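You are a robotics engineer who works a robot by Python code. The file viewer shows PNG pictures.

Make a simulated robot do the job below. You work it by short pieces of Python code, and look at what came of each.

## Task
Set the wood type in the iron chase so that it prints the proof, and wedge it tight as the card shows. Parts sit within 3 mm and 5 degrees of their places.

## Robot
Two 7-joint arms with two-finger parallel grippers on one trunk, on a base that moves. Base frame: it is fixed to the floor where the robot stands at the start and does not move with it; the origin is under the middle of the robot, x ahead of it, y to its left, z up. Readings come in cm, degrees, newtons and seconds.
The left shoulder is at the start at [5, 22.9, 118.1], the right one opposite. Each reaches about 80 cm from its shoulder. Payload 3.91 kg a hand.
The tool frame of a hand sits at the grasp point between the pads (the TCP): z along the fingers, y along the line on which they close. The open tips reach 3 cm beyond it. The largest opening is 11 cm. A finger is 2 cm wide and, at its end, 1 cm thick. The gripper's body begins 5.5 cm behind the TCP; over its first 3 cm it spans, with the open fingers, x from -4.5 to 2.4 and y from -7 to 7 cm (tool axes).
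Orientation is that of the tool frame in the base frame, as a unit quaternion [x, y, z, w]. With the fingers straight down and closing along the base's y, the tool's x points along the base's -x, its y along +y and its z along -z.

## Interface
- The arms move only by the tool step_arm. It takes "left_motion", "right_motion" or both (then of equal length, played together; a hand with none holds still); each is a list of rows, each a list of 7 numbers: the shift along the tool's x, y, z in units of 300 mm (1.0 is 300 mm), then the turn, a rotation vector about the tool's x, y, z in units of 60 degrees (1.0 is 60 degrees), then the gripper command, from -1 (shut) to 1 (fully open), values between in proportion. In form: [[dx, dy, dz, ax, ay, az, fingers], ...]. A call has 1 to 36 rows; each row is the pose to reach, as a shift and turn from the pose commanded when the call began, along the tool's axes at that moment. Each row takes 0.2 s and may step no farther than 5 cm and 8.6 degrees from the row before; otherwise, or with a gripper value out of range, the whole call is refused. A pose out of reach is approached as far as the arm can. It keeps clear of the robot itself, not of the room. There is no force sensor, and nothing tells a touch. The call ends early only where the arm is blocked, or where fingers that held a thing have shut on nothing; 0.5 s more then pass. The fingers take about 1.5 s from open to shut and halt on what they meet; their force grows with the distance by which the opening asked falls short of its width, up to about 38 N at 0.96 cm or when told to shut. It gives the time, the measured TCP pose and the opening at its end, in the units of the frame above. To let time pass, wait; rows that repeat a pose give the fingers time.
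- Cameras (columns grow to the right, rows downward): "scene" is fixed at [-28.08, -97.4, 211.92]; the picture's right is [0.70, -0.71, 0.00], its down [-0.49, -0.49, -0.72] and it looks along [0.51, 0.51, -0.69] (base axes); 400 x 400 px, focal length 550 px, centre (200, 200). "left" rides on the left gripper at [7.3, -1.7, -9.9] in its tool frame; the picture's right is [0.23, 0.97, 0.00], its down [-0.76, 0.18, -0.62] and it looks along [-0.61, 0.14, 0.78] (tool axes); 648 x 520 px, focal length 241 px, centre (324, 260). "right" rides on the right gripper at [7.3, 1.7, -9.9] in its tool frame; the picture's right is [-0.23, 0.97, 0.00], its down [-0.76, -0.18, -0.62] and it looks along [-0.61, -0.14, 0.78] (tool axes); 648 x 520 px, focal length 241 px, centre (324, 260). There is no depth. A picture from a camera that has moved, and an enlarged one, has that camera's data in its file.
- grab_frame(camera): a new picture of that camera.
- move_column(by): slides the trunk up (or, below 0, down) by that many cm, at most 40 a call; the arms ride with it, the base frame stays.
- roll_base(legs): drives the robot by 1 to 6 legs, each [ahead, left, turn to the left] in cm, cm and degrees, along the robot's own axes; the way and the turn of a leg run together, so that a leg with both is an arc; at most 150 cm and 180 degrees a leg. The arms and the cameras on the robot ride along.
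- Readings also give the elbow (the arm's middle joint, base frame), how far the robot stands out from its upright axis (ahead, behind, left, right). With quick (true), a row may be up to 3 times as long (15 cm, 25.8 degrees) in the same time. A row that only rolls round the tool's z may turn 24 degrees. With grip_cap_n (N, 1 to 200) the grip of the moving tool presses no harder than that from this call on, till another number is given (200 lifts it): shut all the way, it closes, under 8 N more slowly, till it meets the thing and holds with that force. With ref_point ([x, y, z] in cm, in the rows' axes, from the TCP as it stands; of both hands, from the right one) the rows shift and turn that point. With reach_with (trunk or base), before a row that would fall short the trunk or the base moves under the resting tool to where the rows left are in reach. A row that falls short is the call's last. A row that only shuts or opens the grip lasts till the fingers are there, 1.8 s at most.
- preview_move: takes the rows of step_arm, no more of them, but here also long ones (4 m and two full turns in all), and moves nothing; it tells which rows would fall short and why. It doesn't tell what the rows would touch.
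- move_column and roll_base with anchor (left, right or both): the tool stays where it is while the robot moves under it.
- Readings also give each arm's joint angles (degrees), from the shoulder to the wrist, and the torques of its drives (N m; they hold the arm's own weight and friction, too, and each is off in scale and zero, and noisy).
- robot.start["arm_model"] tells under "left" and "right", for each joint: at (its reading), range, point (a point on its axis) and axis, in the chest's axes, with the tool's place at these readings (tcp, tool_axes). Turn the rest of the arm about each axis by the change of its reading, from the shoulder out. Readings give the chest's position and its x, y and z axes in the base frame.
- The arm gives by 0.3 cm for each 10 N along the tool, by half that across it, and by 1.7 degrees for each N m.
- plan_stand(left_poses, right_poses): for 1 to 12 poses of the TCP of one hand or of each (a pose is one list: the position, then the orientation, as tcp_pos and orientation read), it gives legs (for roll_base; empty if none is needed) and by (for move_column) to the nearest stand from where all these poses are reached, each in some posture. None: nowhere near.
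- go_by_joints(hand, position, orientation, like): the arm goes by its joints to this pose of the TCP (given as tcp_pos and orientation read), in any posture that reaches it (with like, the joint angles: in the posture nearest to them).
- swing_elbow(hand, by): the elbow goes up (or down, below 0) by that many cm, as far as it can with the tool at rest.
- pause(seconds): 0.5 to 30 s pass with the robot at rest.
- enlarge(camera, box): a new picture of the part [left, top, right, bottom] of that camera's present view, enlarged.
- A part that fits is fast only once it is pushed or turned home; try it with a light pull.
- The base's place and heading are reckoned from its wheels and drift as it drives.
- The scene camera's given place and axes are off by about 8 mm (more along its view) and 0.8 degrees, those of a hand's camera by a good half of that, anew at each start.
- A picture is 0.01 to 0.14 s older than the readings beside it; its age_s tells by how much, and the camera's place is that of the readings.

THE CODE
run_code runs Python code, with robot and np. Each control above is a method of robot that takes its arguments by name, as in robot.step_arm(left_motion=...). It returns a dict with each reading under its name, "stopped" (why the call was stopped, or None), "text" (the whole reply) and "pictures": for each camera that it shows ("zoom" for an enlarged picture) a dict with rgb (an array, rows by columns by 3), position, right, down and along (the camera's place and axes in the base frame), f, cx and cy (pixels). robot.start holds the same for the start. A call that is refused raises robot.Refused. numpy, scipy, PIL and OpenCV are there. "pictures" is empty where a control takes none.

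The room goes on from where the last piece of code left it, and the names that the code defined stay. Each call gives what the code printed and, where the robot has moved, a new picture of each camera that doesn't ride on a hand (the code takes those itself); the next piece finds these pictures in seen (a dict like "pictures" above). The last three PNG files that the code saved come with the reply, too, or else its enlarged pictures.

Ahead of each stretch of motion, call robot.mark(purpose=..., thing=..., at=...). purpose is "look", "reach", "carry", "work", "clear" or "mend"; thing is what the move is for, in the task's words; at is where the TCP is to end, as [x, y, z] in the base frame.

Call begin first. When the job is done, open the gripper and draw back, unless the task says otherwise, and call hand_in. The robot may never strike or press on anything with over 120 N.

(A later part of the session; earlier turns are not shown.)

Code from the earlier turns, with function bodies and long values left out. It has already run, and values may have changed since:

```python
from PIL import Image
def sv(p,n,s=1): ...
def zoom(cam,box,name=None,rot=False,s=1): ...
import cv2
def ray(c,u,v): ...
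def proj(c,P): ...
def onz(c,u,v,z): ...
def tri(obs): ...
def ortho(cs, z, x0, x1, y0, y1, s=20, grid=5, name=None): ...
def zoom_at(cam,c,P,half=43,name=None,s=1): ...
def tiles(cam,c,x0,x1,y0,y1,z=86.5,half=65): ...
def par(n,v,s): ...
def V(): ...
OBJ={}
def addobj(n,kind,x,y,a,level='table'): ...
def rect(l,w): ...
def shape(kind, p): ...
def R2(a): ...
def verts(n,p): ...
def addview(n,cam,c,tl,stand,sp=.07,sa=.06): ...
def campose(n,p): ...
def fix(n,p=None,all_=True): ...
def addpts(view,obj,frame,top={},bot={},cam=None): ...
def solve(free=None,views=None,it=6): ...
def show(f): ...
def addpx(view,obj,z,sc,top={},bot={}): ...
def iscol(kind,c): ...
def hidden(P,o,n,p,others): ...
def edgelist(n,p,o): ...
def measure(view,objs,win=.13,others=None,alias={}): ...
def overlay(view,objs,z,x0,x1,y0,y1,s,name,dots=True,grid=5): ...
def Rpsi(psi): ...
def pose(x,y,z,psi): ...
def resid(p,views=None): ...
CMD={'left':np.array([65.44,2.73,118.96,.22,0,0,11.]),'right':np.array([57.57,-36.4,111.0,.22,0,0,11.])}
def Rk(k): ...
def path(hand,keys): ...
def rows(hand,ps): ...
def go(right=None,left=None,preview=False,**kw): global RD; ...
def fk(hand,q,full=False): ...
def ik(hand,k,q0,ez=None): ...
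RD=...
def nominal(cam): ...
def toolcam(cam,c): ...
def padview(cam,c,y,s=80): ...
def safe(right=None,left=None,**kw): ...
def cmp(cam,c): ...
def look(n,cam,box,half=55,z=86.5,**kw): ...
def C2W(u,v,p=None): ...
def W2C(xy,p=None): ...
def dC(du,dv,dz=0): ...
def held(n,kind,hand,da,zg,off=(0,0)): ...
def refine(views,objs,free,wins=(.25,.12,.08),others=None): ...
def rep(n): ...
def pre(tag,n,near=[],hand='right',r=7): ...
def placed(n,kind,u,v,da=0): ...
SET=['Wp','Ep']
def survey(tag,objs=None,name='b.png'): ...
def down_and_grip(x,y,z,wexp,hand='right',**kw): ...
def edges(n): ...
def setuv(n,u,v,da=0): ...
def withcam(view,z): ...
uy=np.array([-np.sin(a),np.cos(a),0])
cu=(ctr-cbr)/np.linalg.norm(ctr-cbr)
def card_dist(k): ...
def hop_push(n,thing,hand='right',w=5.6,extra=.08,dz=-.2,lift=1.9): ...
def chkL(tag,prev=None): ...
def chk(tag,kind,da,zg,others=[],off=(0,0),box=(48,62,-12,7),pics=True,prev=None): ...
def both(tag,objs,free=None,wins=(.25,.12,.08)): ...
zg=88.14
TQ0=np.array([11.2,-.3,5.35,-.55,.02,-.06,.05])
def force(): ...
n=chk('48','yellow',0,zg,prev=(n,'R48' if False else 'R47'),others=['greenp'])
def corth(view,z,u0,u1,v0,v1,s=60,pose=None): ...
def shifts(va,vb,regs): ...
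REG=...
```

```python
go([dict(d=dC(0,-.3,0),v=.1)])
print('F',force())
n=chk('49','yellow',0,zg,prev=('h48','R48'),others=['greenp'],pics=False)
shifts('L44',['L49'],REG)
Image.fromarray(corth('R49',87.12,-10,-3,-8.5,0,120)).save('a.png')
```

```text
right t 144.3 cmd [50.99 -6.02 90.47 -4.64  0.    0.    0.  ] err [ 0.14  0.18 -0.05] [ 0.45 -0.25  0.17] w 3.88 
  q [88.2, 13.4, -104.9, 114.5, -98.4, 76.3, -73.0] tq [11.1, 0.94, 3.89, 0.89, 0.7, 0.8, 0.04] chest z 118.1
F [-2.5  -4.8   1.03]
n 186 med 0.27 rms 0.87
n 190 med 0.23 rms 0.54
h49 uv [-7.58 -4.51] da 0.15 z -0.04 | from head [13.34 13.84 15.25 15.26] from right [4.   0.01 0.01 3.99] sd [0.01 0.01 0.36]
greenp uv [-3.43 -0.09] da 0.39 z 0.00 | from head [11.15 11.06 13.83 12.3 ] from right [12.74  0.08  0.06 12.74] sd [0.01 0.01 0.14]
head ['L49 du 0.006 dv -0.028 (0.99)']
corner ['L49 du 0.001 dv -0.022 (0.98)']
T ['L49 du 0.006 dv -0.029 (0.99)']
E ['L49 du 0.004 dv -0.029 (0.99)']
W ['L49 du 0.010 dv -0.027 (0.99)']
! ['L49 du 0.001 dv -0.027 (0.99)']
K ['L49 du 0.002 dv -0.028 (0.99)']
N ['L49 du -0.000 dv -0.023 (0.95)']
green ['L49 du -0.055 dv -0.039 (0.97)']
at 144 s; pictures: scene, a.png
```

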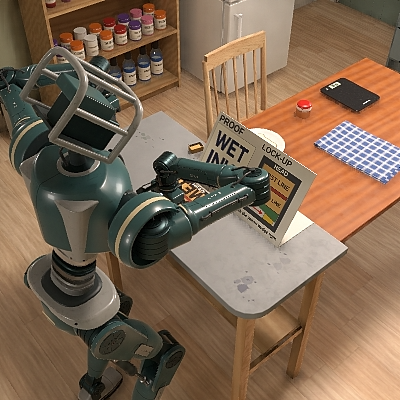

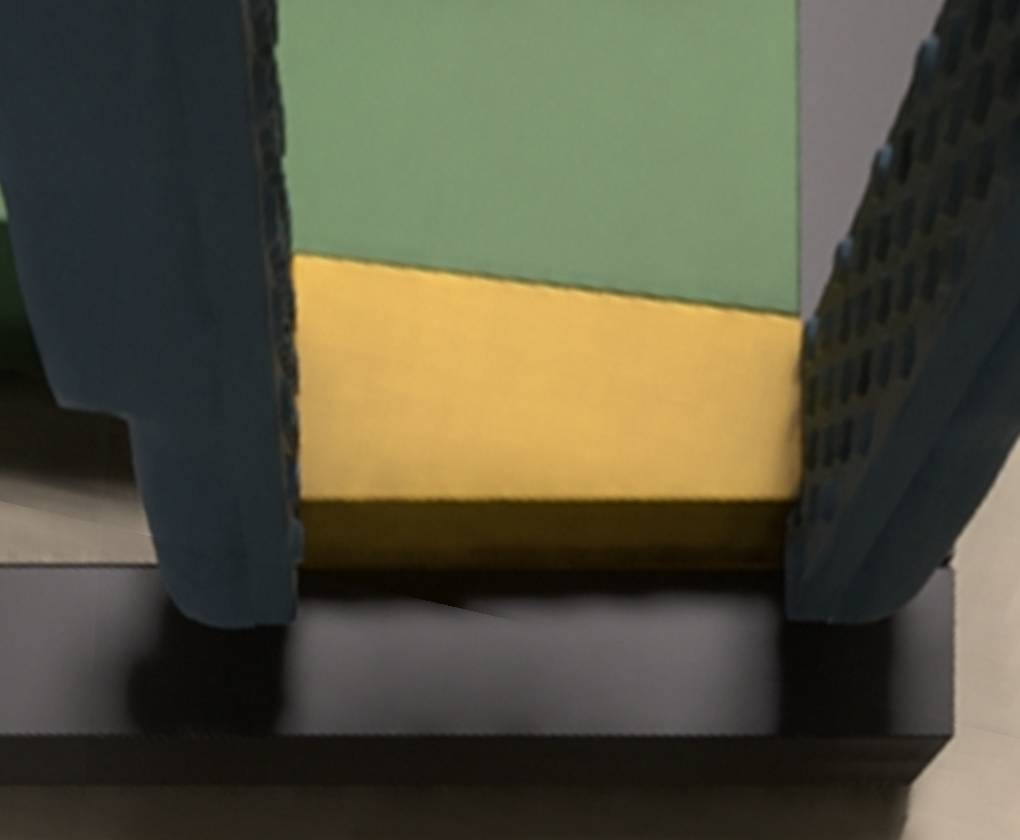

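```python
robot.mark(purpose='work',thing='yellow wedge (light pull to test)',at=list(CMD['right'][:3]+dC(0,.55,0)))
go([dict(d=dC(.02,.55,0),v=.2)])
print('F',force())
n=chk('50','yellow',0,zg,prev=('h47','R47'),others=['greenp'],pics=False)
shifts('L44',['L50'],REG)
Image.fromarray(corth('R50',87.12,-10,-3,-8.5,0,120)).save('a.png')
c=robot.grab_frame(camera='left')['pictures']['left'];sv(c,'l.png',1.5)
```

```text
right t 145.4 cmd [51.06 -5.47 90.47 -4.64  0.    0.    0.  ] err [0.02 0.01 0.11] [ 0.23 -0.01  0.17] w 3.88 
  q [88.1, 12.4, -104.8, 113.6, -98.0, 76.7, -73.1] tq [11.31, 0.05, 5.46, -0.25, 0.03, -0.25, 0.0] chest z 118.1
F [-0.29  0.69  0.06]
n 203 med 0.3 rms 1.11
n 202 med 0.23 rms 0.68
h50 uv [-7.58 -4.18] da 0.14 z -0.03 | from head [13.34 13.84 15.25 15.26] from right [4.32 0.34 0.34 4.32] sd [0.01 0.01 0.32]
greenp uv [-3.43 -0.09] da 0.25 z 0.00 | from head [11.13 11.07 13.84 12.28] from right [12.75  0.08  0.07 12.74] sd [0.01 0.01 0.14]
head ['L50 du 0.005 dv 0.012 (0.99)']
corner ['L50 du 0.001 dv 0.010 (0.98)']
T ['L50 du 0.003 dv 0.012 (0.99)']
E ['L50 du 0.004 dv 0.012 (0.99)']
W ['L50 du 0.006 dv 0.009 (0.99)']
! ['L50 du -0.000 dv 0.012 (0.99)']
K ['L50 du 0.001 dv 0.011 (0.99)']
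N ['L50 du 0.003 dv 0.010 (0.98)']
green ['L50 du -0.038 dv 0.002 (0.99)']
at 145 s; pictures: scene, a.png, l.png
```

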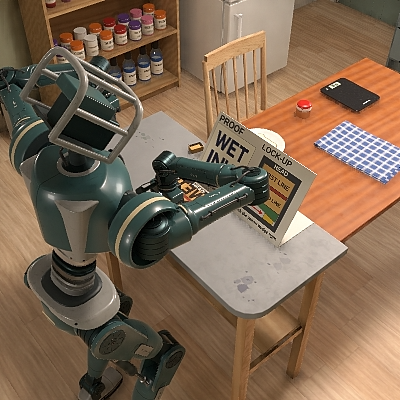

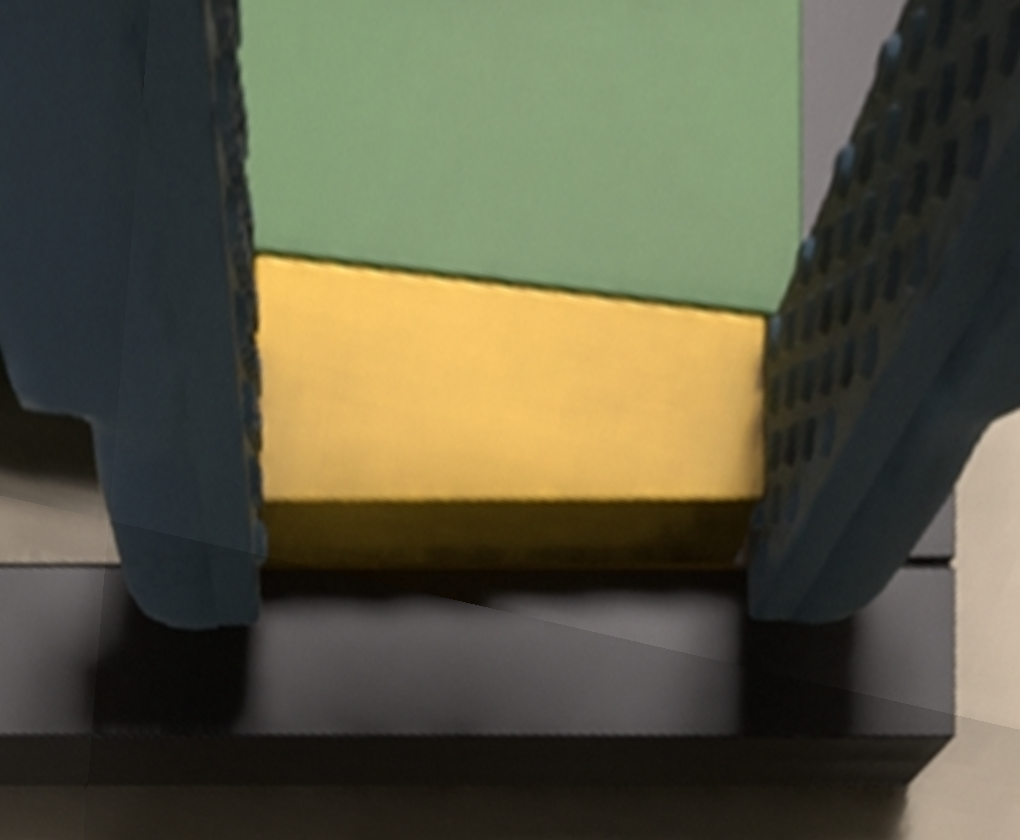

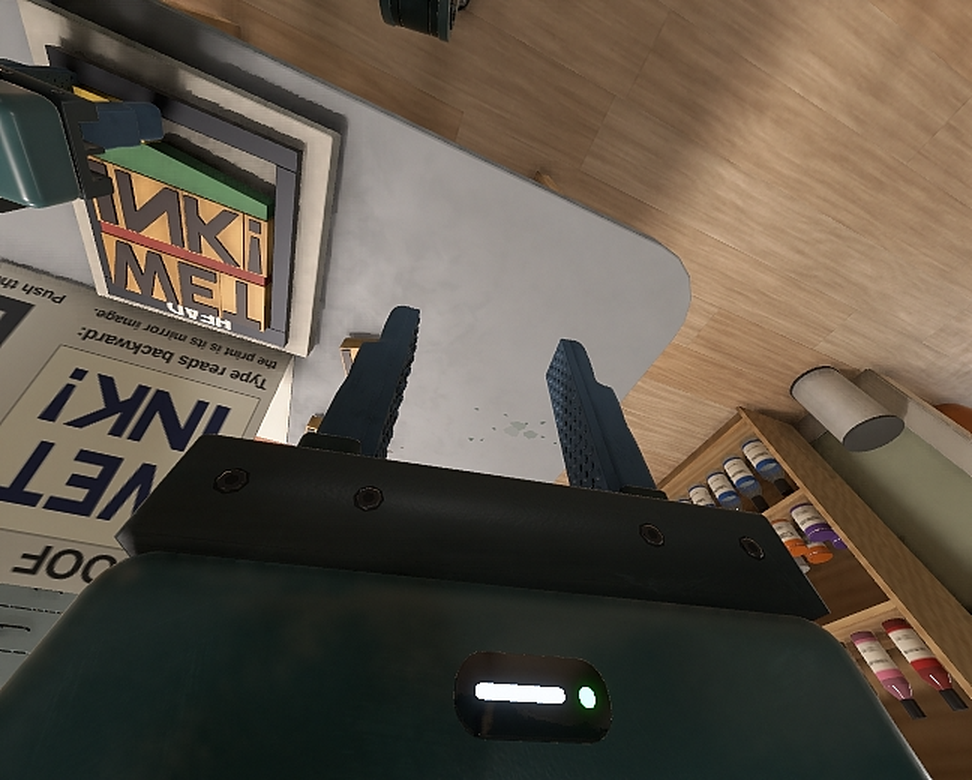

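```python
def cardview(cs,a0,a1,b0,b1,s):
    A=np.arange(a0,a1,1/s)[::-1];B=np.arange(b0,b1,1/s)[::-1]
    P=np.array([68.0,-36.65,83.86])+A[:,None,None]*cu+B[None,:,None]*uy;out=np.zeros(P.shape,np.uint8)
    for c in cs:
        uv=(proj(c,P)-.5).astype(np.float32);im=cv2.remap(c['rgb'],uv[...,0],uv[...,1],cv2.INTER_CUBIC);h,w=c['rgb'].shape[:2];m=(uv>1).all(-1)&(uv[...,0]<w-2)&(uv[...,1]<h-2);out[m]=im[m]
    return out
Image.fromarray(np.vstack([cardview(fix('L0'),3,9.5,3,18.5,70),cardview(fix('R1'),3,9.5,3,18.5,70)])).save('a.png')
Image.fromarray(np.vstack([cardview(fix('L0'),3.7,7.5,4,10.5,150),cardview(fix('R1'),3.7,7.5,4,10.5,150)])).save('b.png')
```

```text
at 145 s; pictures: a.png, b.png
```

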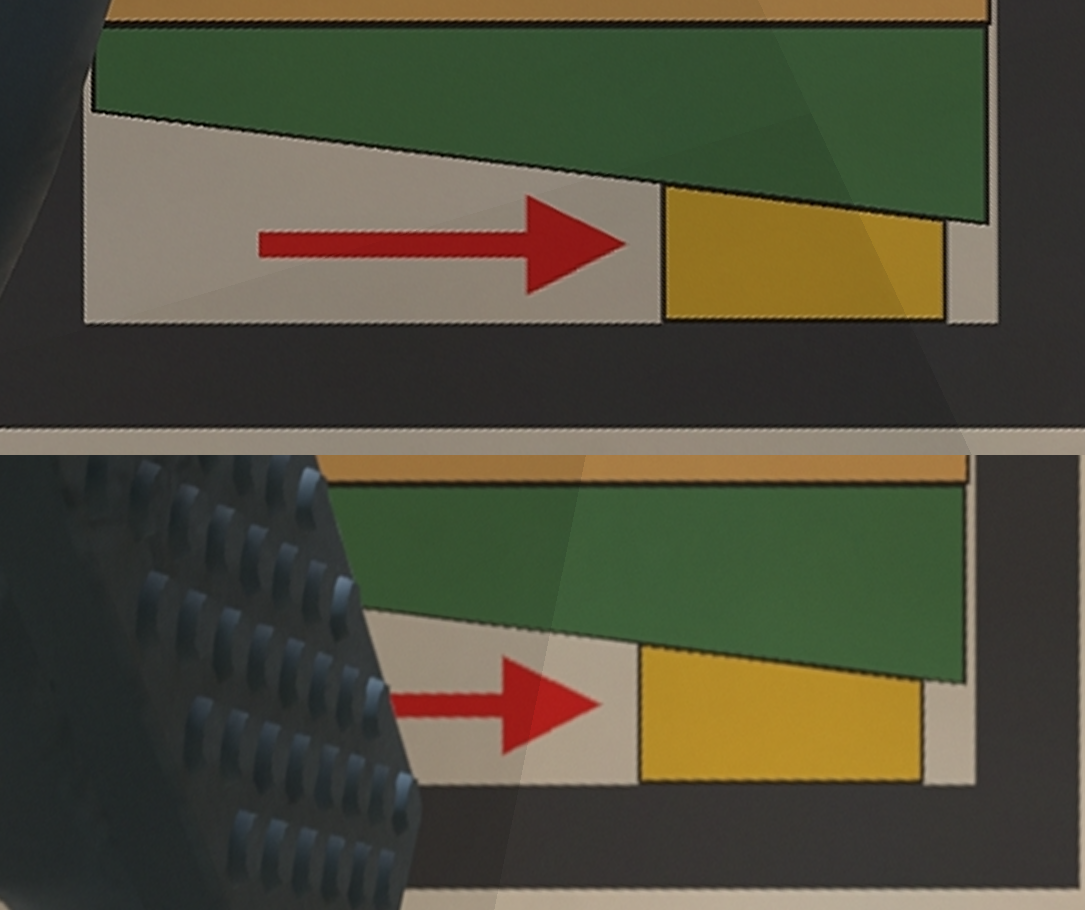

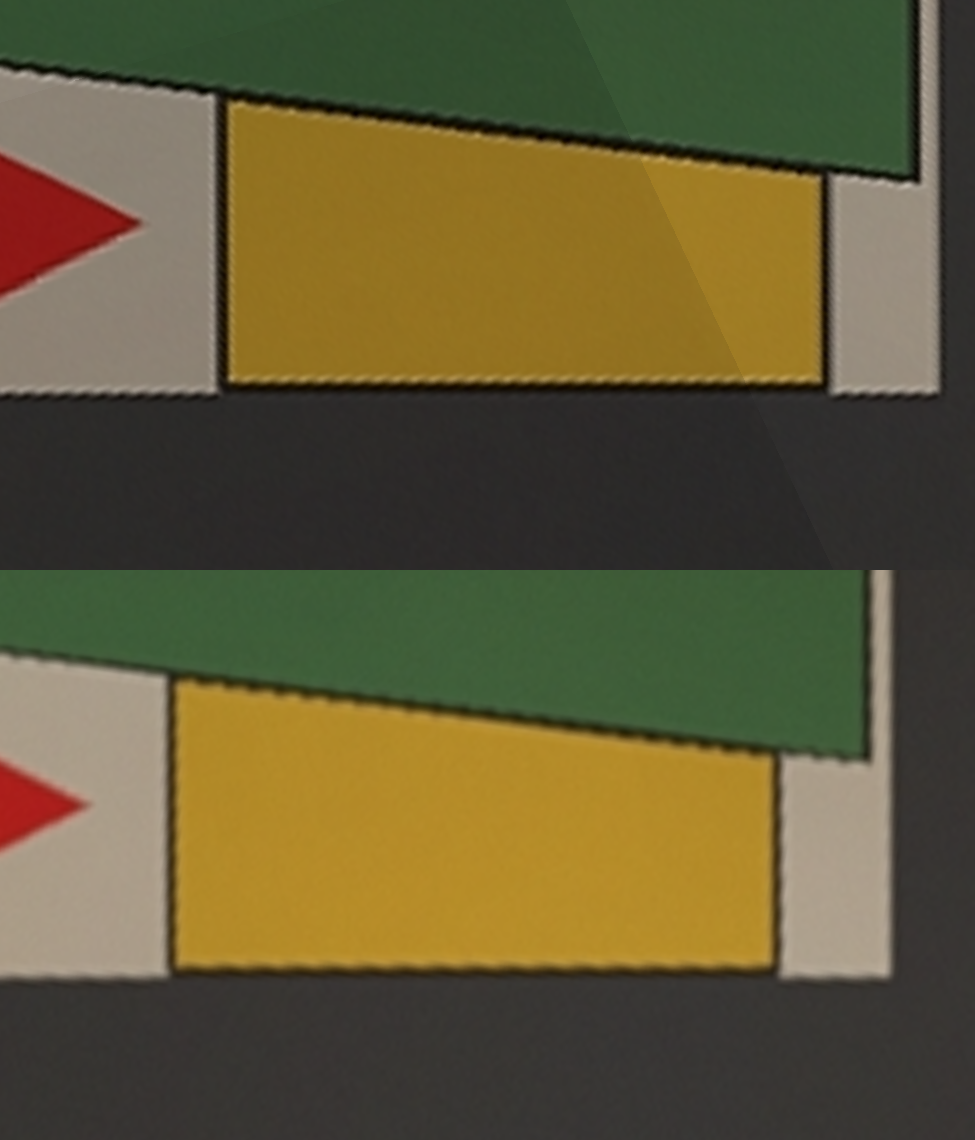

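```python
robot.mark(purpose='mend',thing='yellow wedge (draw clear to press again)',at=list(CMD['right'][:3]+dC(0,2.4,0)))
TAG=[50]
def step(dv,du=0,dz=0,v=.2):
    go([dict(d=dC(du,dv,dz),v=v)]);F=force();print('F',F)
    t=TAG[0];TAG[0]+=1
    import io,contextlib
    with contextlib.redirect_stdout(io.StringIO()):
        n=chk(str(t+1),'yellow',0,zg,prev=('h%d'%t,'R%d'%t),pics=False)
        refine(['R%d'%(t+1),'L%d'%(t+1)],['chase',n],[n],wins=(.3,.12,.08),others=['chase',n]+SET)
    rep(n);p=V();vv=W2C([p[n+'.x'],p[n+'.y']])[1];print('   lag',round(vv-W2C(CMD['right'][:2])[1],2));return vv,F
vv,F=step(2.4,v=.6)
robot.mark(purpose='work',thing='yellow wedge',at=list(CMD['right'][:3]+dC(0,-2.1,0)))
if abs(F[1])<3:
    vv,F=step(-1.2,v=.4)
    for i in range(4):
        if abs(F[1])>2.5 or vv<-3.66: break
        vv,F=step(max(-.35,-3.76-vv),v=.12)
```

```text
right t 146.6 cmd [51.27 -3.08 90.47 -4.64  0.    0.    0.  ] err [ 0.03 -0.01  0.06] [ 0.11 -0.12  0.05] w 3.88 
  q [87.7, 8.1, -103.9, 109.5, -97.2, 77.3, -72.8] tq [11.58, -0.53, 5.92, 0.42, 0.28, -0.42, -0.01] chest z 118.1
F [-1.68  1.13  1.71]
h51 uv [-7.59 -1.82] da 0.49 z 0.03 | from head [13.36 13.84 15.25 15.28] from right [6.7  2.71 2.7  6.68] sd [0.01 0.01 0.27]
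   lag -0.02
right t 147.6 cmd [51.16 -4.28 90.47 -4.64  0.    0.    0.  ] err [ 0.04 -0.09 -0.02] [ 0.34 -0.13  0.05] w 3.88 
  q [87.8, 10.2, -104.2, 111.5, -97.6, 77.0, -72.9] tq [11.49, -0.34, 5.08, 0.1, 0.4, -0.04, 0.0] chest z 118.1
F [-1.62 -0.65  0.75]
h52 uv [-7.6 -2.9] da 0.48 z 0.06 | from head [13.37 13.84 15.25 15.29] from right [5.62 1.63 1.62 5.6 ] sd [0.01 0.01 0.26]
   lag 0.1
right t 149.0 cmd [51.13 -4.63 90.47 -4.64  0.    0.    0.  ] err [0.09 0.05 0.14] [ 0.22 -0.12  0.05] w 3.88 
  q [87.9, 10.9, -104.4, 112.3, -97.9, 77.0, -72.7] tq [11.23, -1.52, 5.13, 0.92, 0.58, -0.17, 0.03] chest z 118.1
F [-2.96 -0.21  1.05]
h53 uv [-7.6  -3.32] da 0.37 z 0.03 | from head [13.37 13.85 15.26 15.29] from right [5.18 1.2  1.19 5.17] sd [0.01 0.01 0.25]
   lag 0.03
right t 149.9 cmd [51.1  -4.97 90.47 -4.64  0.    0.    0.  ] err [0.17 0.03 0.04] [-0.   -0.11  0.05] w 3.88 
  q [88.0, 11.4, -104.5, 112.7, -97.8, 77.1, -72.8] tq [11.31, -0.26, 4.95, 0.51, 0.48, -0.05, 0.04] chest z 118.1
F [-2.15 -0.74  0.65]
h54 uv [-7.6  -3.67] da 0.42 z 0.00 | from head [13.37 13.85 15.26 15.29] from right [4.84 0.86 0.85 4.83] sd [0.01 0.01 0.25]
   lag 0.03
at 150 s; pictures: scene, 855_zoom.png, 856_zoom.png, 857_zoom.png
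```

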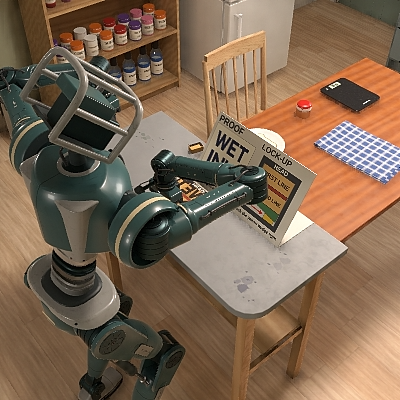

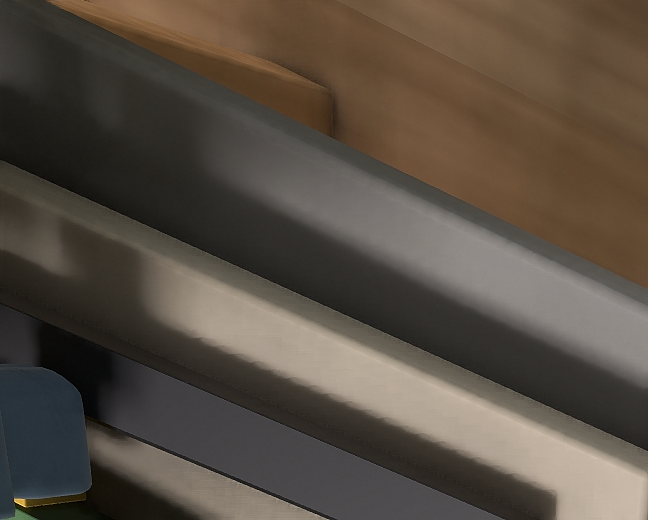

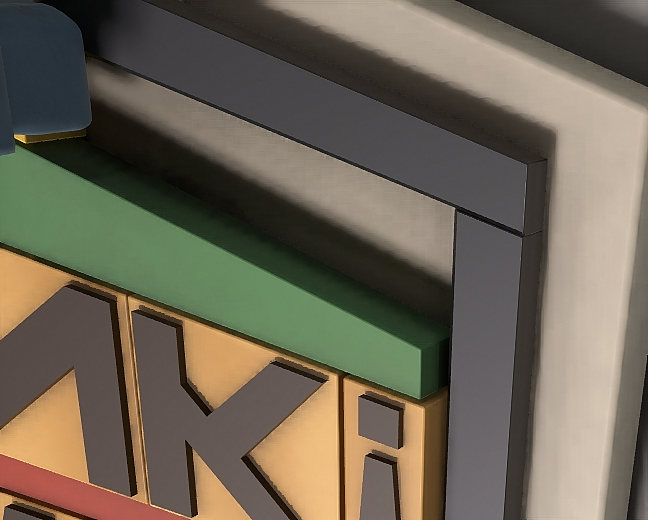

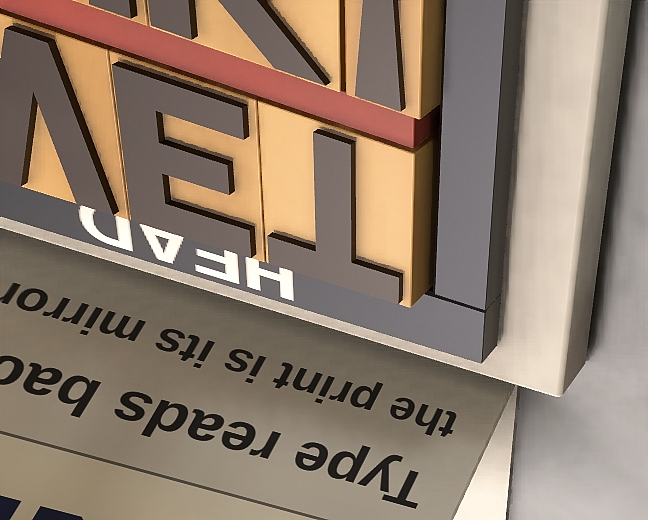

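```python
vv,F=step(-.25,du=.02,v=.09)
Image.fromarray(corth('R%d'%TAG[0],87.12,-10,-3,-8.5,0,120)).save('a.png')
shifts('L44',['L%d'%TAG[0]],REG)
```

```text
right t 150.8 cmd [51.1  -5.23 90.47 -4.64  0.    0.    0.  ] err [ 0.1   0.01 -0.08] [-0.   -0.11  0.05] w 3.88 
  q [88.0, 11.9, -104.6, 113.1, -97.9, 77.1, -72.8] tq [11.41, -0.32, 4.84, 0.45, 0.49, -0.08, 0.03] chest z 118.1
F [-2.16 -0.63  0.39]
h55 uv [-7.6  -3.93] da 0.39 z 0.01 | from head [13.38 13.86 15.27 15.29] from right [4.58 0.59 0.58 4.56] sd [0.01 0.01 0.25]
   lag 0.02
head ['L55 du -0.001 dv 0.006 (0.99)']
corner ['L55 du -0.007 dv 0.007 (0.98)']
T ['L55 du -0.003 dv 0.007 (0.99)']
E ['L55 du -0.003 dv 0.006 (0.99)']
W ['L55 du -0.001 dv 0.005 (0.99)']
! ['L55 du -0.007 dv 0.007 (0.99)']
K ['L55 du -0.006 dv 0.007 (0.99)']
N ['L55 du -0.004 dv 0.006 (0.98)']
green ['L55 du -0.046 dv -0.002 (0.98)']
at 151 s; pictures: scene, a.png
```

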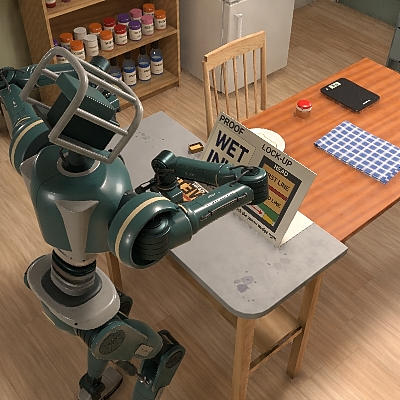

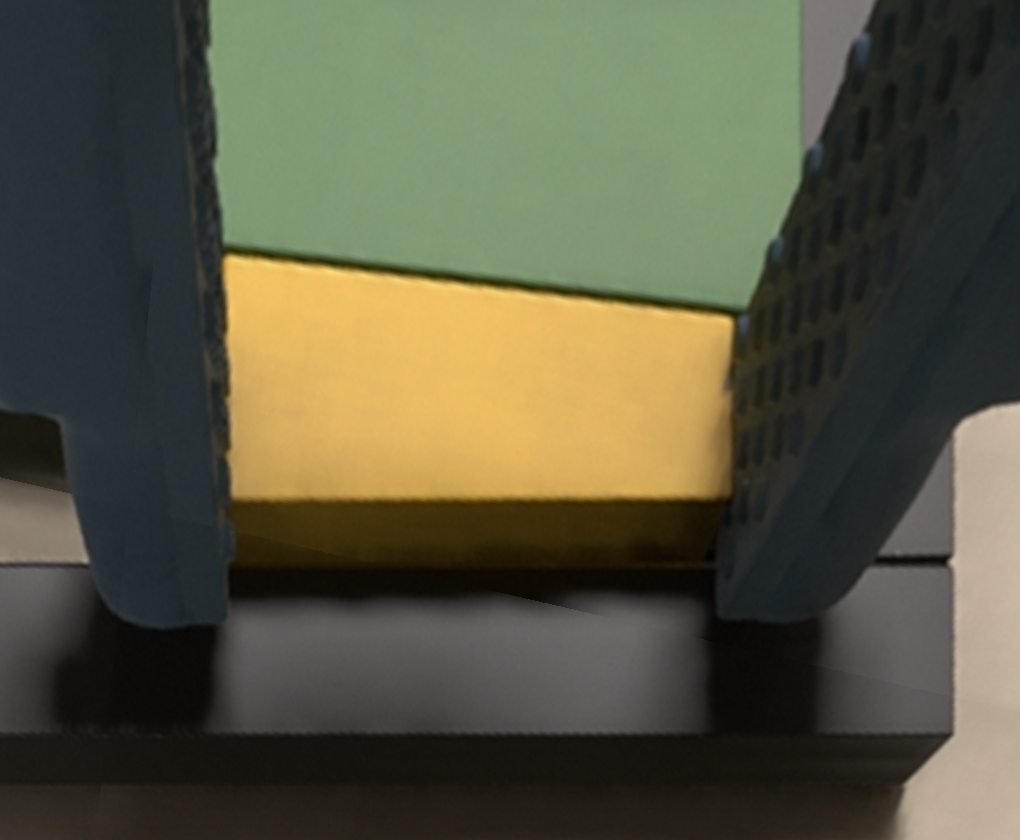

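```python
def step(dv,du=0,dz=0,v=.2,guess=None):
    go([dict(d=dC(du,dv,dz),v=v)]);F=force();print('F',F)
    t=TAG[0];TAG[0]+=1;tag=str(t+1);n='h'+tag
    import io,contextlib
    with contextlib.redirect_stdout(io.StringIO()):
        look('R'+tag,'right',(48,62,-12,7),half=90,z=87);look('L'+tag,'left',(48,70,-12,7),half=50,z=87)
        p=V();g=guess if guess is not None else max(-4.5,W2C(CMD['right'][:2])[1]);xy=C2W(-7.6,g)
        OBJ[n]=('yellow','free');par(n+'.x',xy[0],1);par(n+'.y',xy[1],1);par(n+'.a',p['chase.a'],5);par(n+'.z',p['zt']+p['hs'],.15)
        refine(['R'+tag,'L'+tag],['chase',n,'greenp'],[n,'greenp'],wins=(.3,.12,.08),others=['chase',n]+SET)
    rep(n);rep('greenp');p=V();vv=W2C([p[n+'.x'],p[n+'.y']])[1];print('   lag',round(vv-W2C(CMD['right'][:2])[1],2))
    Image.fromarray(corth('R'+tag,87.12,-10,-1,-8.5,7,70)).save('a.png')
    return vv,F
vv,F=step(-1.08,v=.18)
shifts('L44',['L%d'%TAG[0]],REG)
```

```text
right t 152.5 cmd [51.01 -6.3  90.47 -4.64  0.    0.    0.  ] err [ 0.02  0.42 -0.  ] [ 0.91 -0.27  0.17] w 3.88 
  q [88.1, 13.9, -104.7, 115.1, -98.8, 76.2, -72.8] tq [10.15, 2.77, 1.31, 1.1, 1.16, 2.42, -0.05] chest z 118.03
F [ -3.04 -12.45  -0.63]
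h56 uv [-7.58 -4.52] da -0.19 z 0.03 | from head [13.33 13.85 15.26 15.25] from right [ 3.97 -0.01 -0.    3.98] sd [0.01 0.01 0.28]
greenp uv [-3.43 -0.1 ] da 0.34 z 0.00 | from head [11.14 11.06 13.83 12.29] from right [12.73  0.07  0.06 12.73] sd [0.01 0.01 0.14]
   lag 0.51
head ['L56 du 0.001 dv -0.085 (0.99)']
corner ['L56 du -0.007 dv -0.070 (0.96)']
T ['L56 du 0.002 dv -0.084 (0.98)']
E ['L56 du -0.002 dv -0.084 (0.99)']
W ['-']
! ['-']
K ['L56 du -0.006 dv -0.082 (0.99)']
N ['-']
green ['L56 du -0.050 dv -0.093 (0.93)']
at 153 s; pictures: scene, a.png
```

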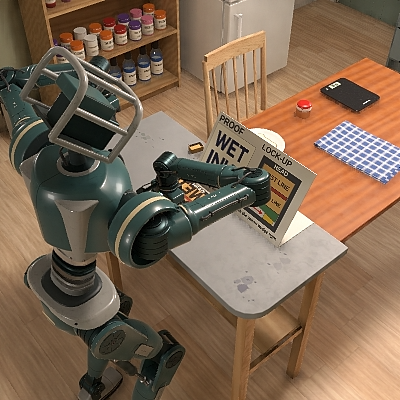

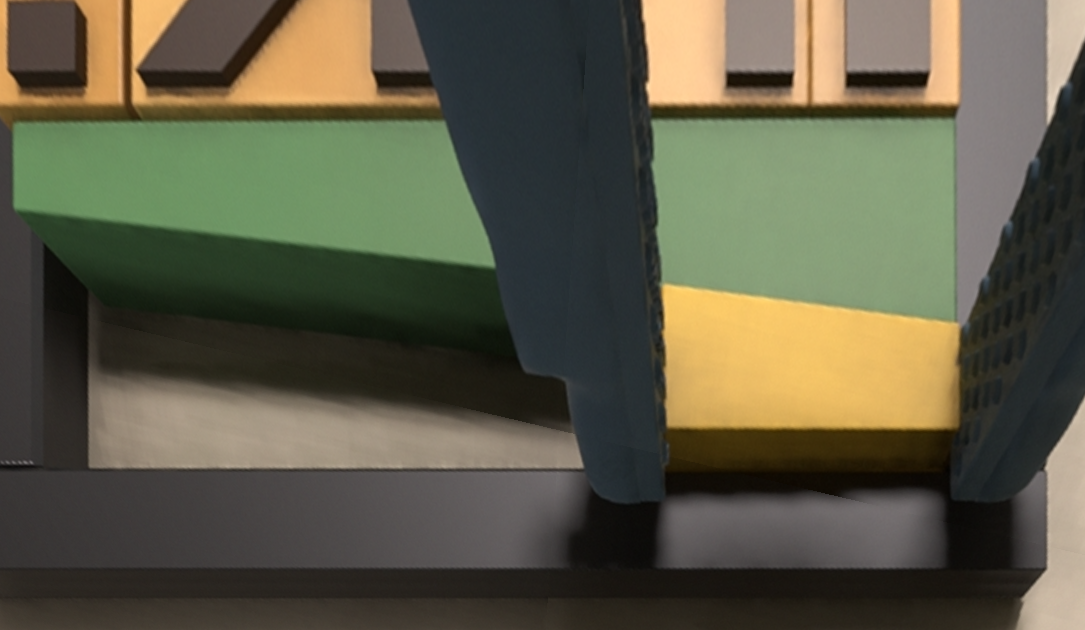

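```python
vv,F=step(-.45,v=.15)
robot.mark(purpose='work',thing='yellow wedge (light pull to test)',at=list(CMD['right'][:3]+dC(0,1.25,0)))
vv,F=step(1.25,v=.25,guess=-4.35)
shifts('L44',['L%d'%TAG[0]],REG)
```

```text
right t 153.4 cmd [50.97 -6.75 90.47 -4.64  0.    0.    0.  ] err [0.06 0.82 0.03] [ 1.59 -0.29  0.17] w 3.88 
  q [88.0, 14.5, -104.7, 115.6, -99.2, 75.6, -72.9] tq [10.49, 4.3, 0.31, 1.23, 1.52, 3.59, -0.03] chest z 117.92
F [ -3.44 -18.13   1.4 ]
h57 uv [-7.57 -4.53] da -0.60 z 0.04 | from head [13.31 13.86 15.27 15.23] from right [ 3.95 -0.03 -0.01  3.97] sd [0.01 0.01 0.28]
greenp uv [-3.43 -0.1 ] da 0.30 z 0.00 | from head [11.14 11.07 13.84 12.29] from right [12.74  0.08  0.06 12.73] sd [0.01 0.01 0.14]
   lag 0.95
right t 154.9 cmd [51.08 -5.5  90.47 -4.64  0.    0.    0.  ] err [-0.03  0.    0.08] [-0.23  0.01 -0.06] w 3.88 
  q [88.1, 12.3, -104.6, 113.6, -97.9, 77.3, -72.8] tq [10.42, -1.45, 5.64, 0.17, 0.46, -0.36, 0.04] chest z 118.13
F [-2.34  0.99  0.36]
h58 uv [-7.6  -4.27] da 0.50 z 0.03 | from head [13.37 13.85 15.26 15.29] from right [4.24 0.26 0.25 4.23] sd [0.01 0.01 0.25]
greenp uv [-3.43 -0.1 ] da 0.29 z 0.00 | from head [11.13 11.07 13.84 12.29] from right [12.73  0.07  0.06 12.73] sd [0.01 0.01 0.15]
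   lag -0.04
head ['L58 du 0.010 dv 0.037 (0.99)']
corner ['L58 du -0.020 dv 0.042 (0.97)']
T ['L58 du 0.006 dv 0.039 (0.98)']
E ['L58 du 0.005 dv 0.033 (0.98)']
W ['L58 du 0.005 dv 0.026 (0.99)']
! ['L58 du -0.012 dv 0.043 (0.99)']
K ['L58 du -0.009 dv 0.036 (0.99)']
N ['L58 du -0.006 dv 0.029 (0.95)']
green ['L58 du -0.056 dv 0.026 (0.99)']
at 155 s; pictures: scene, a.png
```

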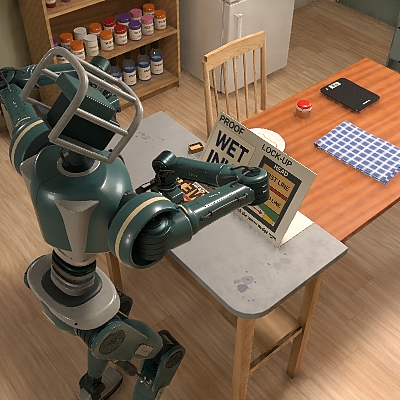

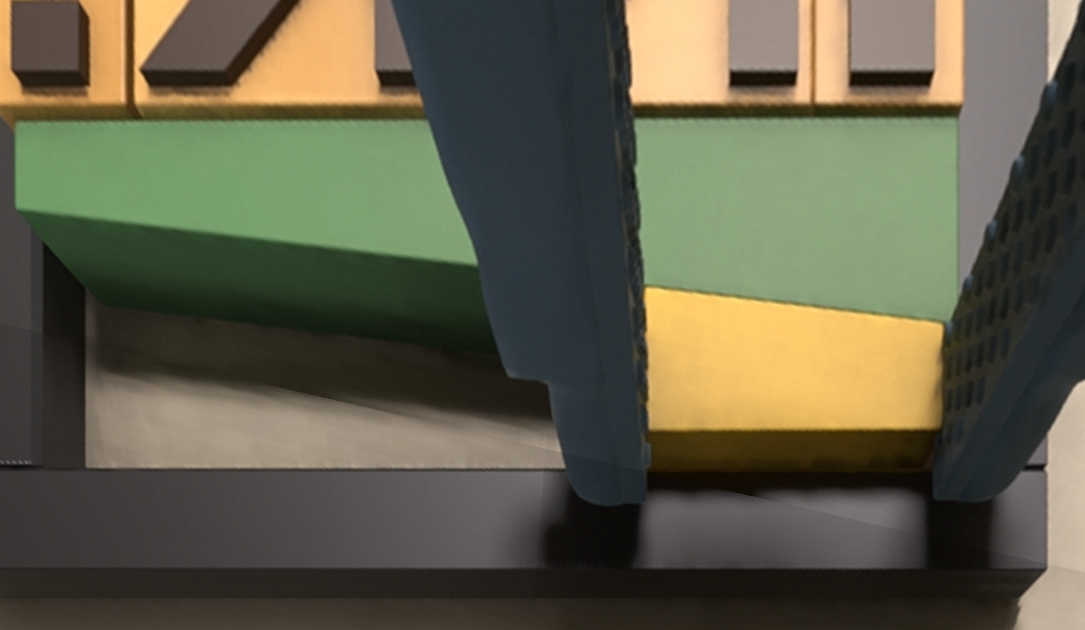

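```python
robot.mark(purpose='work',thing='yellow wedge',at=list(CMD['right'][:3]+dC(.1,.32,0)))
vv,F=step(.32,du=.1,v=.11,guess=-3.95)
```

```text
right t 155.9 cmd [51.2  -5.19 90.47 -4.64  0.    0.    0.  ] err [-0.17  0.01 -0.11] [-0.11  0.12  0.05] w 3.88 
  q [87.9, 11.7, -104.5, 112.9, -97.8, 77.2, -73.0] tq [10.87, -0.82, 5.53, -0.17, 0.2, -0.23, 0.02] chest z 118.13
F [-1.04  0.61  0.2 ]
h59 uv [-7.59 -3.88] da 0.45 z 0.00 | from head [13.36 13.84 15.25 15.28] from right [4.63 0.64 0.63 4.62] sd [0.01 0.01 0.25]
greenp uv [-3.43 -0.1 ] da 0.30 z 0.00 | from head [11.14 11.07 13.84 12.29] from right [12.73  0.07  0.06 12.73] sd [0.01 0.01 0.15]
   lag 0.03
at 156 s; pictures: scene, a.png
```

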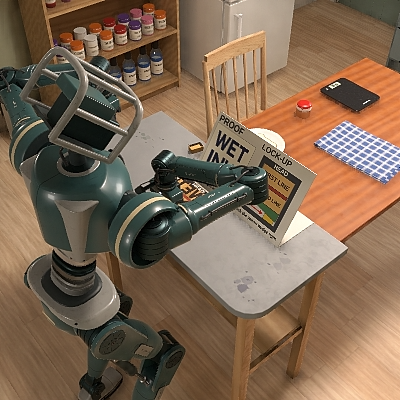

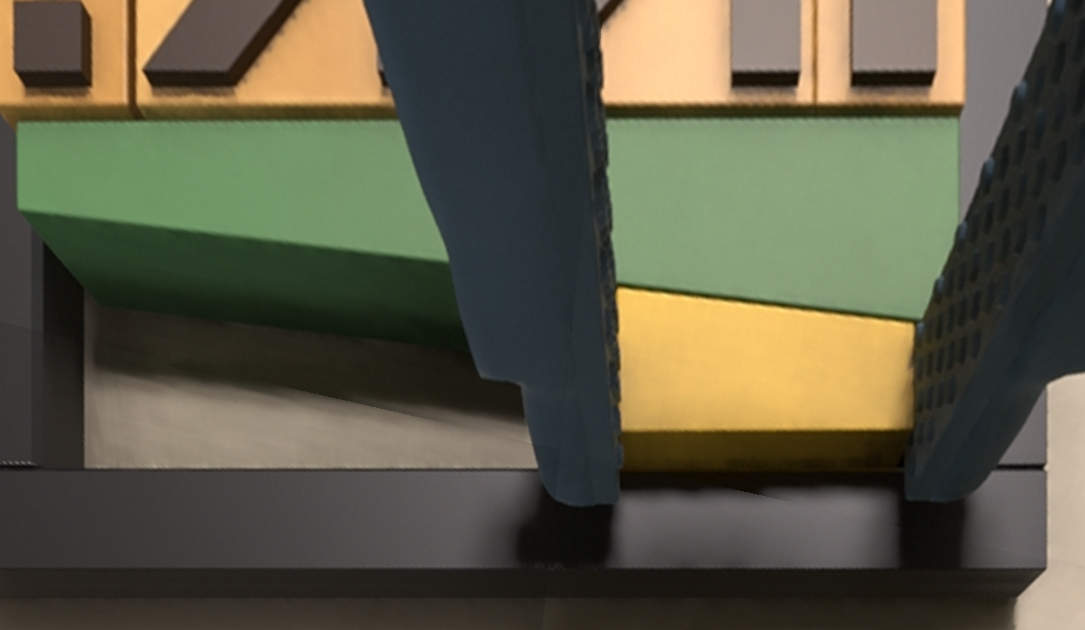

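```python
robot.mark(purpose='mend',thing='yellow wedge (lift clear after the pull)',at=list(CMD['right'][:3]+dC(.1,7.5,0)))
safe([dict(d=dC(.2,2.5,.1),v=1.3,psi=CMD['right'][3]-.25),dict(d=dC(.1,3.2,2.2),v=1.5),dict(d=dC(0,1.8,-.7),v=1),dict(d=dC(-.05,0,-1.0),v=.6),dict(d=dC(-.17,0,-.57),v=.35)])
assert abs(RD['right_tcp_pos'][2]-CMD['right'][2])<.3
robot.mark(purpose='work',thing='yellow wedge',at=list(CMD['right'][:3]+dC(0,-7.45,0)))
vv,F=step(-6.95,du=-.04,v=.8)
for i in range(6):
    if abs(F[1])>2 or vv<-3.84: break
    vv,F=step(-.2 if vv<-3.2 and vv>-3.45 else -.1,v=.1)
```

```text
right t 158.4 cmd [51.93  2.27 90.5  -4.89  0.    0.    0.  ] err [-0.01 -0.04  0.02] [0.   0.   0.07] w 3.88 
  q [86.4, -1.4, -102.4, 98.7, -95.5, 78.4, -73.9] tq [11.81, -0.82, 5.76, -0.72, -0.06, -0.15, 0.05] chest z 118.13
right t 160.6 cmd [51.29 -4.65 90.5  -4.89  0.    0.    0.  ] err [ 0.06  0.01 -0.13] [ 0.11 -0.    0.07] w 3.88 
  q [88.5, 10.8, -105.0, 112.0, -97.3, 76.3, -72.8] tq [11.71, -0.58, 5.39, -0.69, 0.06, -0.01, 0.03] chest z 118.15
F [ 0.02 -0.27  0.72]
h60 uv [-7.44 -3.41] da 0.04 z -0.05 | from head [13.2  13.7  15.11 15.11] from right [5.08 1.1  1.1  5.08] sd [0.01 0.01 0.37]
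greenp uv [-3.41 -0.13] da 0.08 z 0.00 | from head [11.09 11.07 13.84 12.24] from right [12.71  0.05  0.05 12.71] sd [0.01 0.01 0.19]
   lag -0.05
right t 161.2 cmd [51.27 -4.85 90.5  -4.89  0.    0.    0.  ] err [ 0.1  -0.06 -0.  ] [0.   0.   0.07] w 3.88 
  q [88.5, 11.1, -105.1, 112.3, -97.3, 76.3, -72.8] tq [12.09, 0.15, 5.37, -0.22, 0.01, -0.1, 0.04] chest z 118.15
F [-0.03 -0.05  0.99]
h61 uv [-7.49 -3.58] da 0.19 z -0.05 | from head [13.25 13.75 15.16 15.17] from right [4.92 0.94 0.93 4.91] sd [0.01 0.01 0.26]
greenp uv [-3.41 -0.12] da 0.06 z 0.00 | from head [11.09 11.08 13.85 12.24] from right [12.71  0.05  0.05 12.71] sd [0.01 0.01 0.18]
   lag -0.02
right t 161.7 cmd [51.27 -4.95 90.5  -4.89  0.    0.    0.  ] err [0.11 0.03 0.01] [0.   0.   0.07] w 3.88 
  q [88.6, 11.1, -105.1, 112.3, -97.3, 76.3, -72.8] tq [11.66, -0.21, 5.4, -0.63, -0.03, -0.09, 0.07] chest z 118.15
F [0.27 0.11 0.34]
h62 uv [-7.47 -3.59] da 0.01 z -0.07 | from head [13.22 13.73 15.14 15.14] from right [4.91 0.93 0.93 4.91] sd [0.01 0.01 0.36]
greenp uv [-3.41 -0.13] da 0.09 z 0.00 | from head [11.09 11.07 13.84 12.25] from right [12.71  0.05  0.05 12.71] sd [0.01 0.01 0.18]
   lag 0.07
right t 162.4 cmd [51.26 -5.05 90.5  -4.89  0.    0.    0.  ] err [-0.15  0.03  0.05] [0.   0.   0.07] w 3.88 
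  q [88.7, 11.4, -105.0, 112.7, -97.3, 76.4, -72.6] tq [12.23, -0.19, 5.43, -0.32, 0.04, 0.02, 0.1] chest z 118.15
F [-0.02 -0.53  1.6 ]
h63 uv [-7.56 -3.72] da 0.24 z 0.06 | from head [13.33 13.82 15.23 15.24] from right [4.79 0.8  0.79 4.78] sd [0.01 0.01 0.25]
greenp uv [-3.41 -0.12] da 0.09 z 0.00 | from head [11.09 11.07 13.84 12.24] from right [12.72  0.06  0.05 12.72] sd [0.01 0.01 0.17]
   lag 0.04
right t 162.9 cmd [51.25 -5.15 90.5  -4.89  0.    0.    0.  ] err [-0.19  0.02 -0.14] [0.   0.   0.07] w 3.88 
  q [88.6, 11.5, -105.2, 112.9, -97.5, 76.3, -72.5] tq [11.22, 0.37, 5.16, -0.09, -0.03, -0.14, 0.11] chest z 118.15
F [-0.08  0.21 -0.47]
h64 uv [-7.6  -3.79] da 0.24 z -0.01 | from head [13.36 13.85 15.26 15.28] from right [4.71 0.73 0.72 4.71] sd [0.01 0.01 0.25]
greenp uv [-3.4  -0.12] da 0.12 z 0.00 | from head [11.09 11.07 13.83 12.24] from right [12.72  0.06  0.05 12.71] sd [0.01 0.01 0.17]
   lag 0.07
right t 163.4 cmd [51.24 -5.25 90.5  -4.89  0.    0.    0.  ] err [-0.12 -0.03  0.07] [0.   0.   0.07] w 3.88 
  q [88.7, 11.8, -105.1, 113.1, -97.4, 76.4, -72.6] tq [12.04, 0.09, 5.45, -0.24, 0.04, -0.07, 0.05] chest z 118.15
F [-0.12 -0.18  1.27]
h65 uv [-7.59 -3.95] da 0.20 z 0.05 | from head [13.35 13.85 15.26 15.27] from right [4.56 0.57 0.57 4.55] sd [0.01 0.01 0.25]
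greenp uv [-3.41 -0.12] da 0.09 z 0.00 | from head [11.09 11.07 13.84 12.24] from right [12.72  0.06  0.05 12.71] sd [0.01 0.01 0.17]
   lag 0.01
at 163 s; pictures: scene, a.png
```

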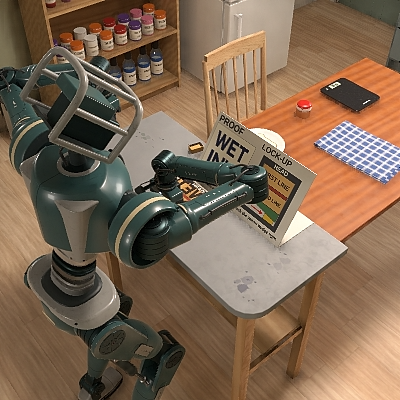

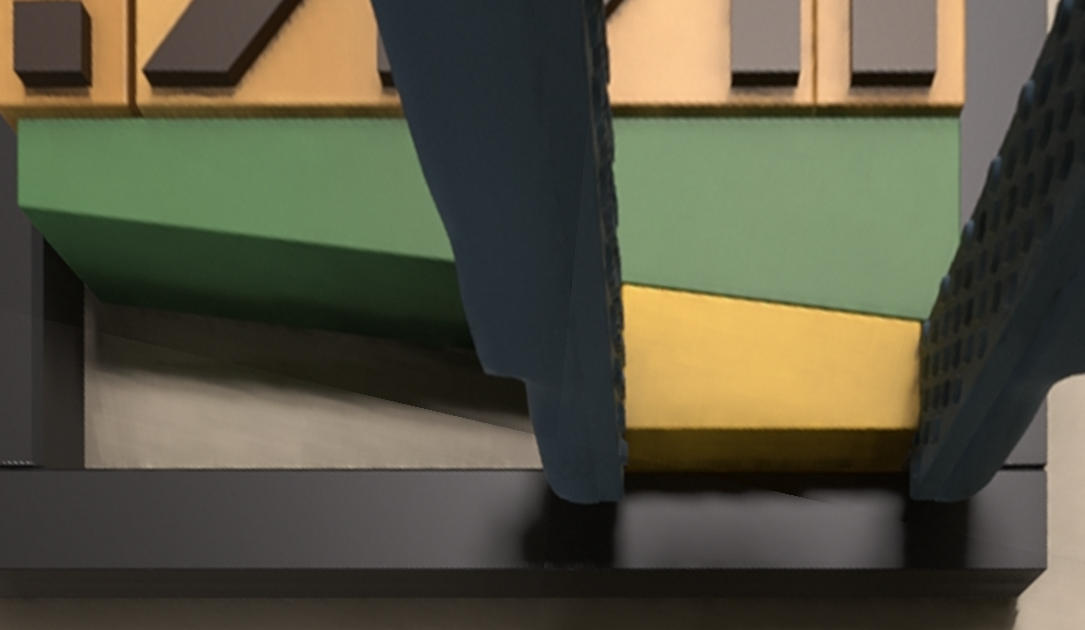

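```python
robot.mark(purpose='clear',thing='yellow wedge',at=[50,-24,106])
go([dict(w=4.7),dict(z=93.5,v=1.5)])
setuv('Xp',-.92,5.53)
placed('yp','yellow',-7.59,-3.95);SET.append('yp')
both('70',['yp','greenp'])
```

```text
right t 164.6 cmd [51.24 -5.25 93.5  -4.89  0.    0.    4.7 ] err [-0.19  0.05 -0.01] [ 0.11 -0.    0.07] w 4.7 
  q [91.5, 12.3, -102.0, 114.5, -93.6, 78.7, -72.6] tq [11.27, -0.52, 5.37, -1.02, 0.03, 0.0, 0.09] chest z 118.15
n 225 med 0.35 rms 1.99
n 217 med 0.23 rms 0.55
n 215 med 0.2 rms 0.5
yp uv [-7.61 -3.91] da 0.22 z 0.00 | from head [13.38 13.87 15.28 15.3 ] from right [4.6  0.61 0.61 4.59] sd [0.01 0.01 0.21]
greenp uv [-3.41 -0.11] da 0.01 z 0.00 | from head [11.09 11.09 13.85 12.24] from right [12.72  0.06  0.06 12.72] sd [0.01 0.01 0.13]
at 165 s; pictures: scene, a.png, b.png
```

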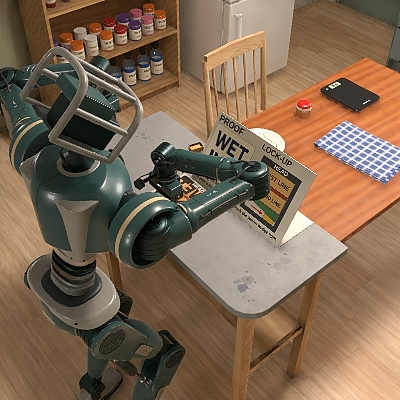

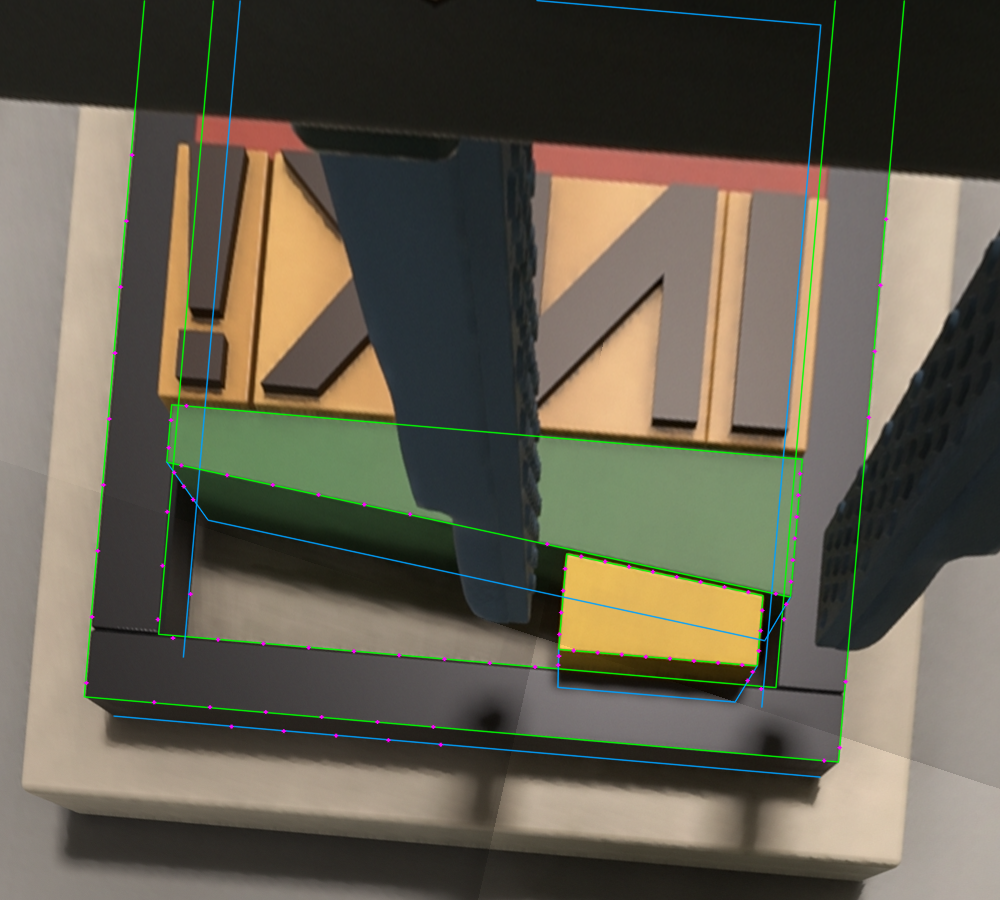

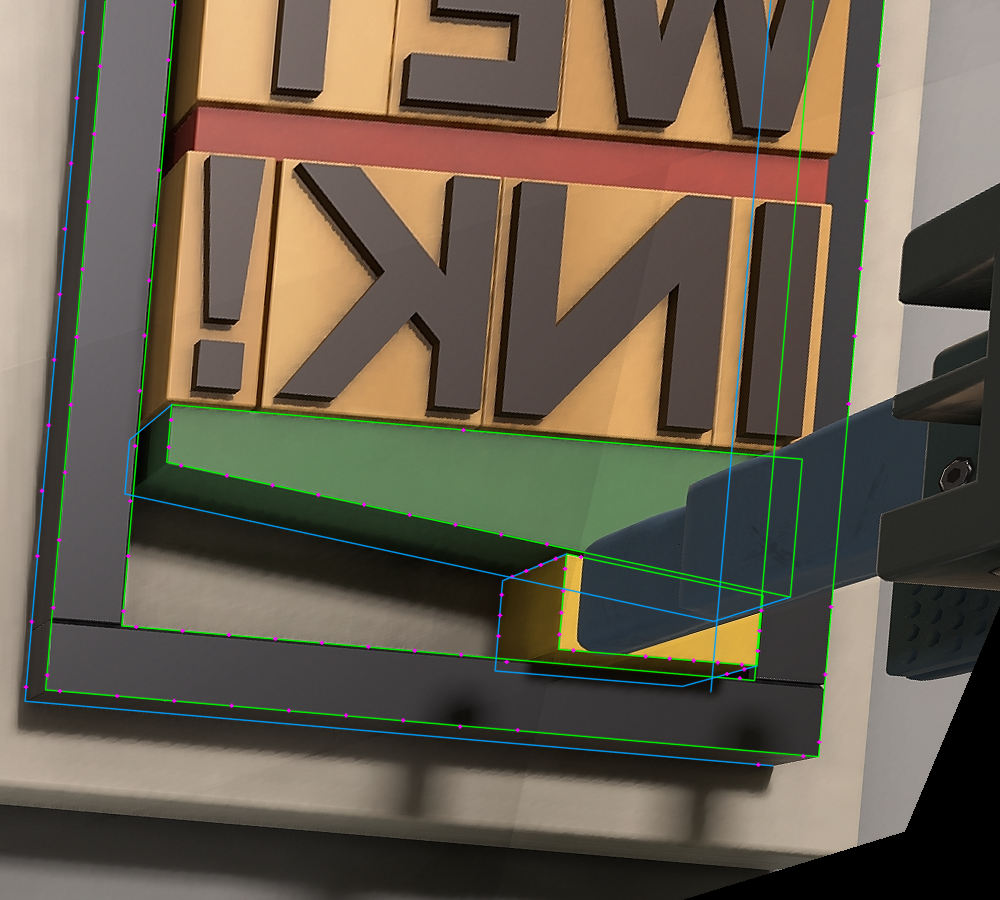

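```python
robot.mark(purpose='clear',thing='iron chase',at=[54,-26,106])
safe([dict(p=[54,-26,106],w=11,arc=2)])
look('L71','left',(48,72,-14,20),half=45,z=87);refine(['L71'],['chase','yp'],['yp'],others=['chase']+SET)
im=corth('L71',88.1,-10,10.5,-9,9,44);Image.fromarray(np.hstack([im,im[:,::-1]])).resize((1188,676)).save('a.png')
z=zoom('scene',[130,105,340,315],'b.png',False,2.2)
```

```text
right t 166.5 cmd [ 54.   -26.   106.    -4.89   0.     0.    11.  ] err [ 0.09 -0.15 -0.04] [ 0.23 -0.01  0.19] w 10.97 
  q [105.0, 55.7, -91.9, 128.1, -76.8, 92.8, -102.4] tq [9.85, -1.55, 4.64, -2.36, 0.02, 0.04, 0.06] chest z 118.17
n 130 med 0.24 rms 1.63
n 125 med 0.16 rms 0.53
n 121 med 0.13 rms 0.43
yp uv [-7.62 -3.91] da 0.25 z 0.00 | from head [13.39 13.88 15.29 15.31] from right [4.59 0.61 0.6  4.59] sd [0.01 0.01 0.24]
at 166 s; pictures: scene, a.png, b.png
```

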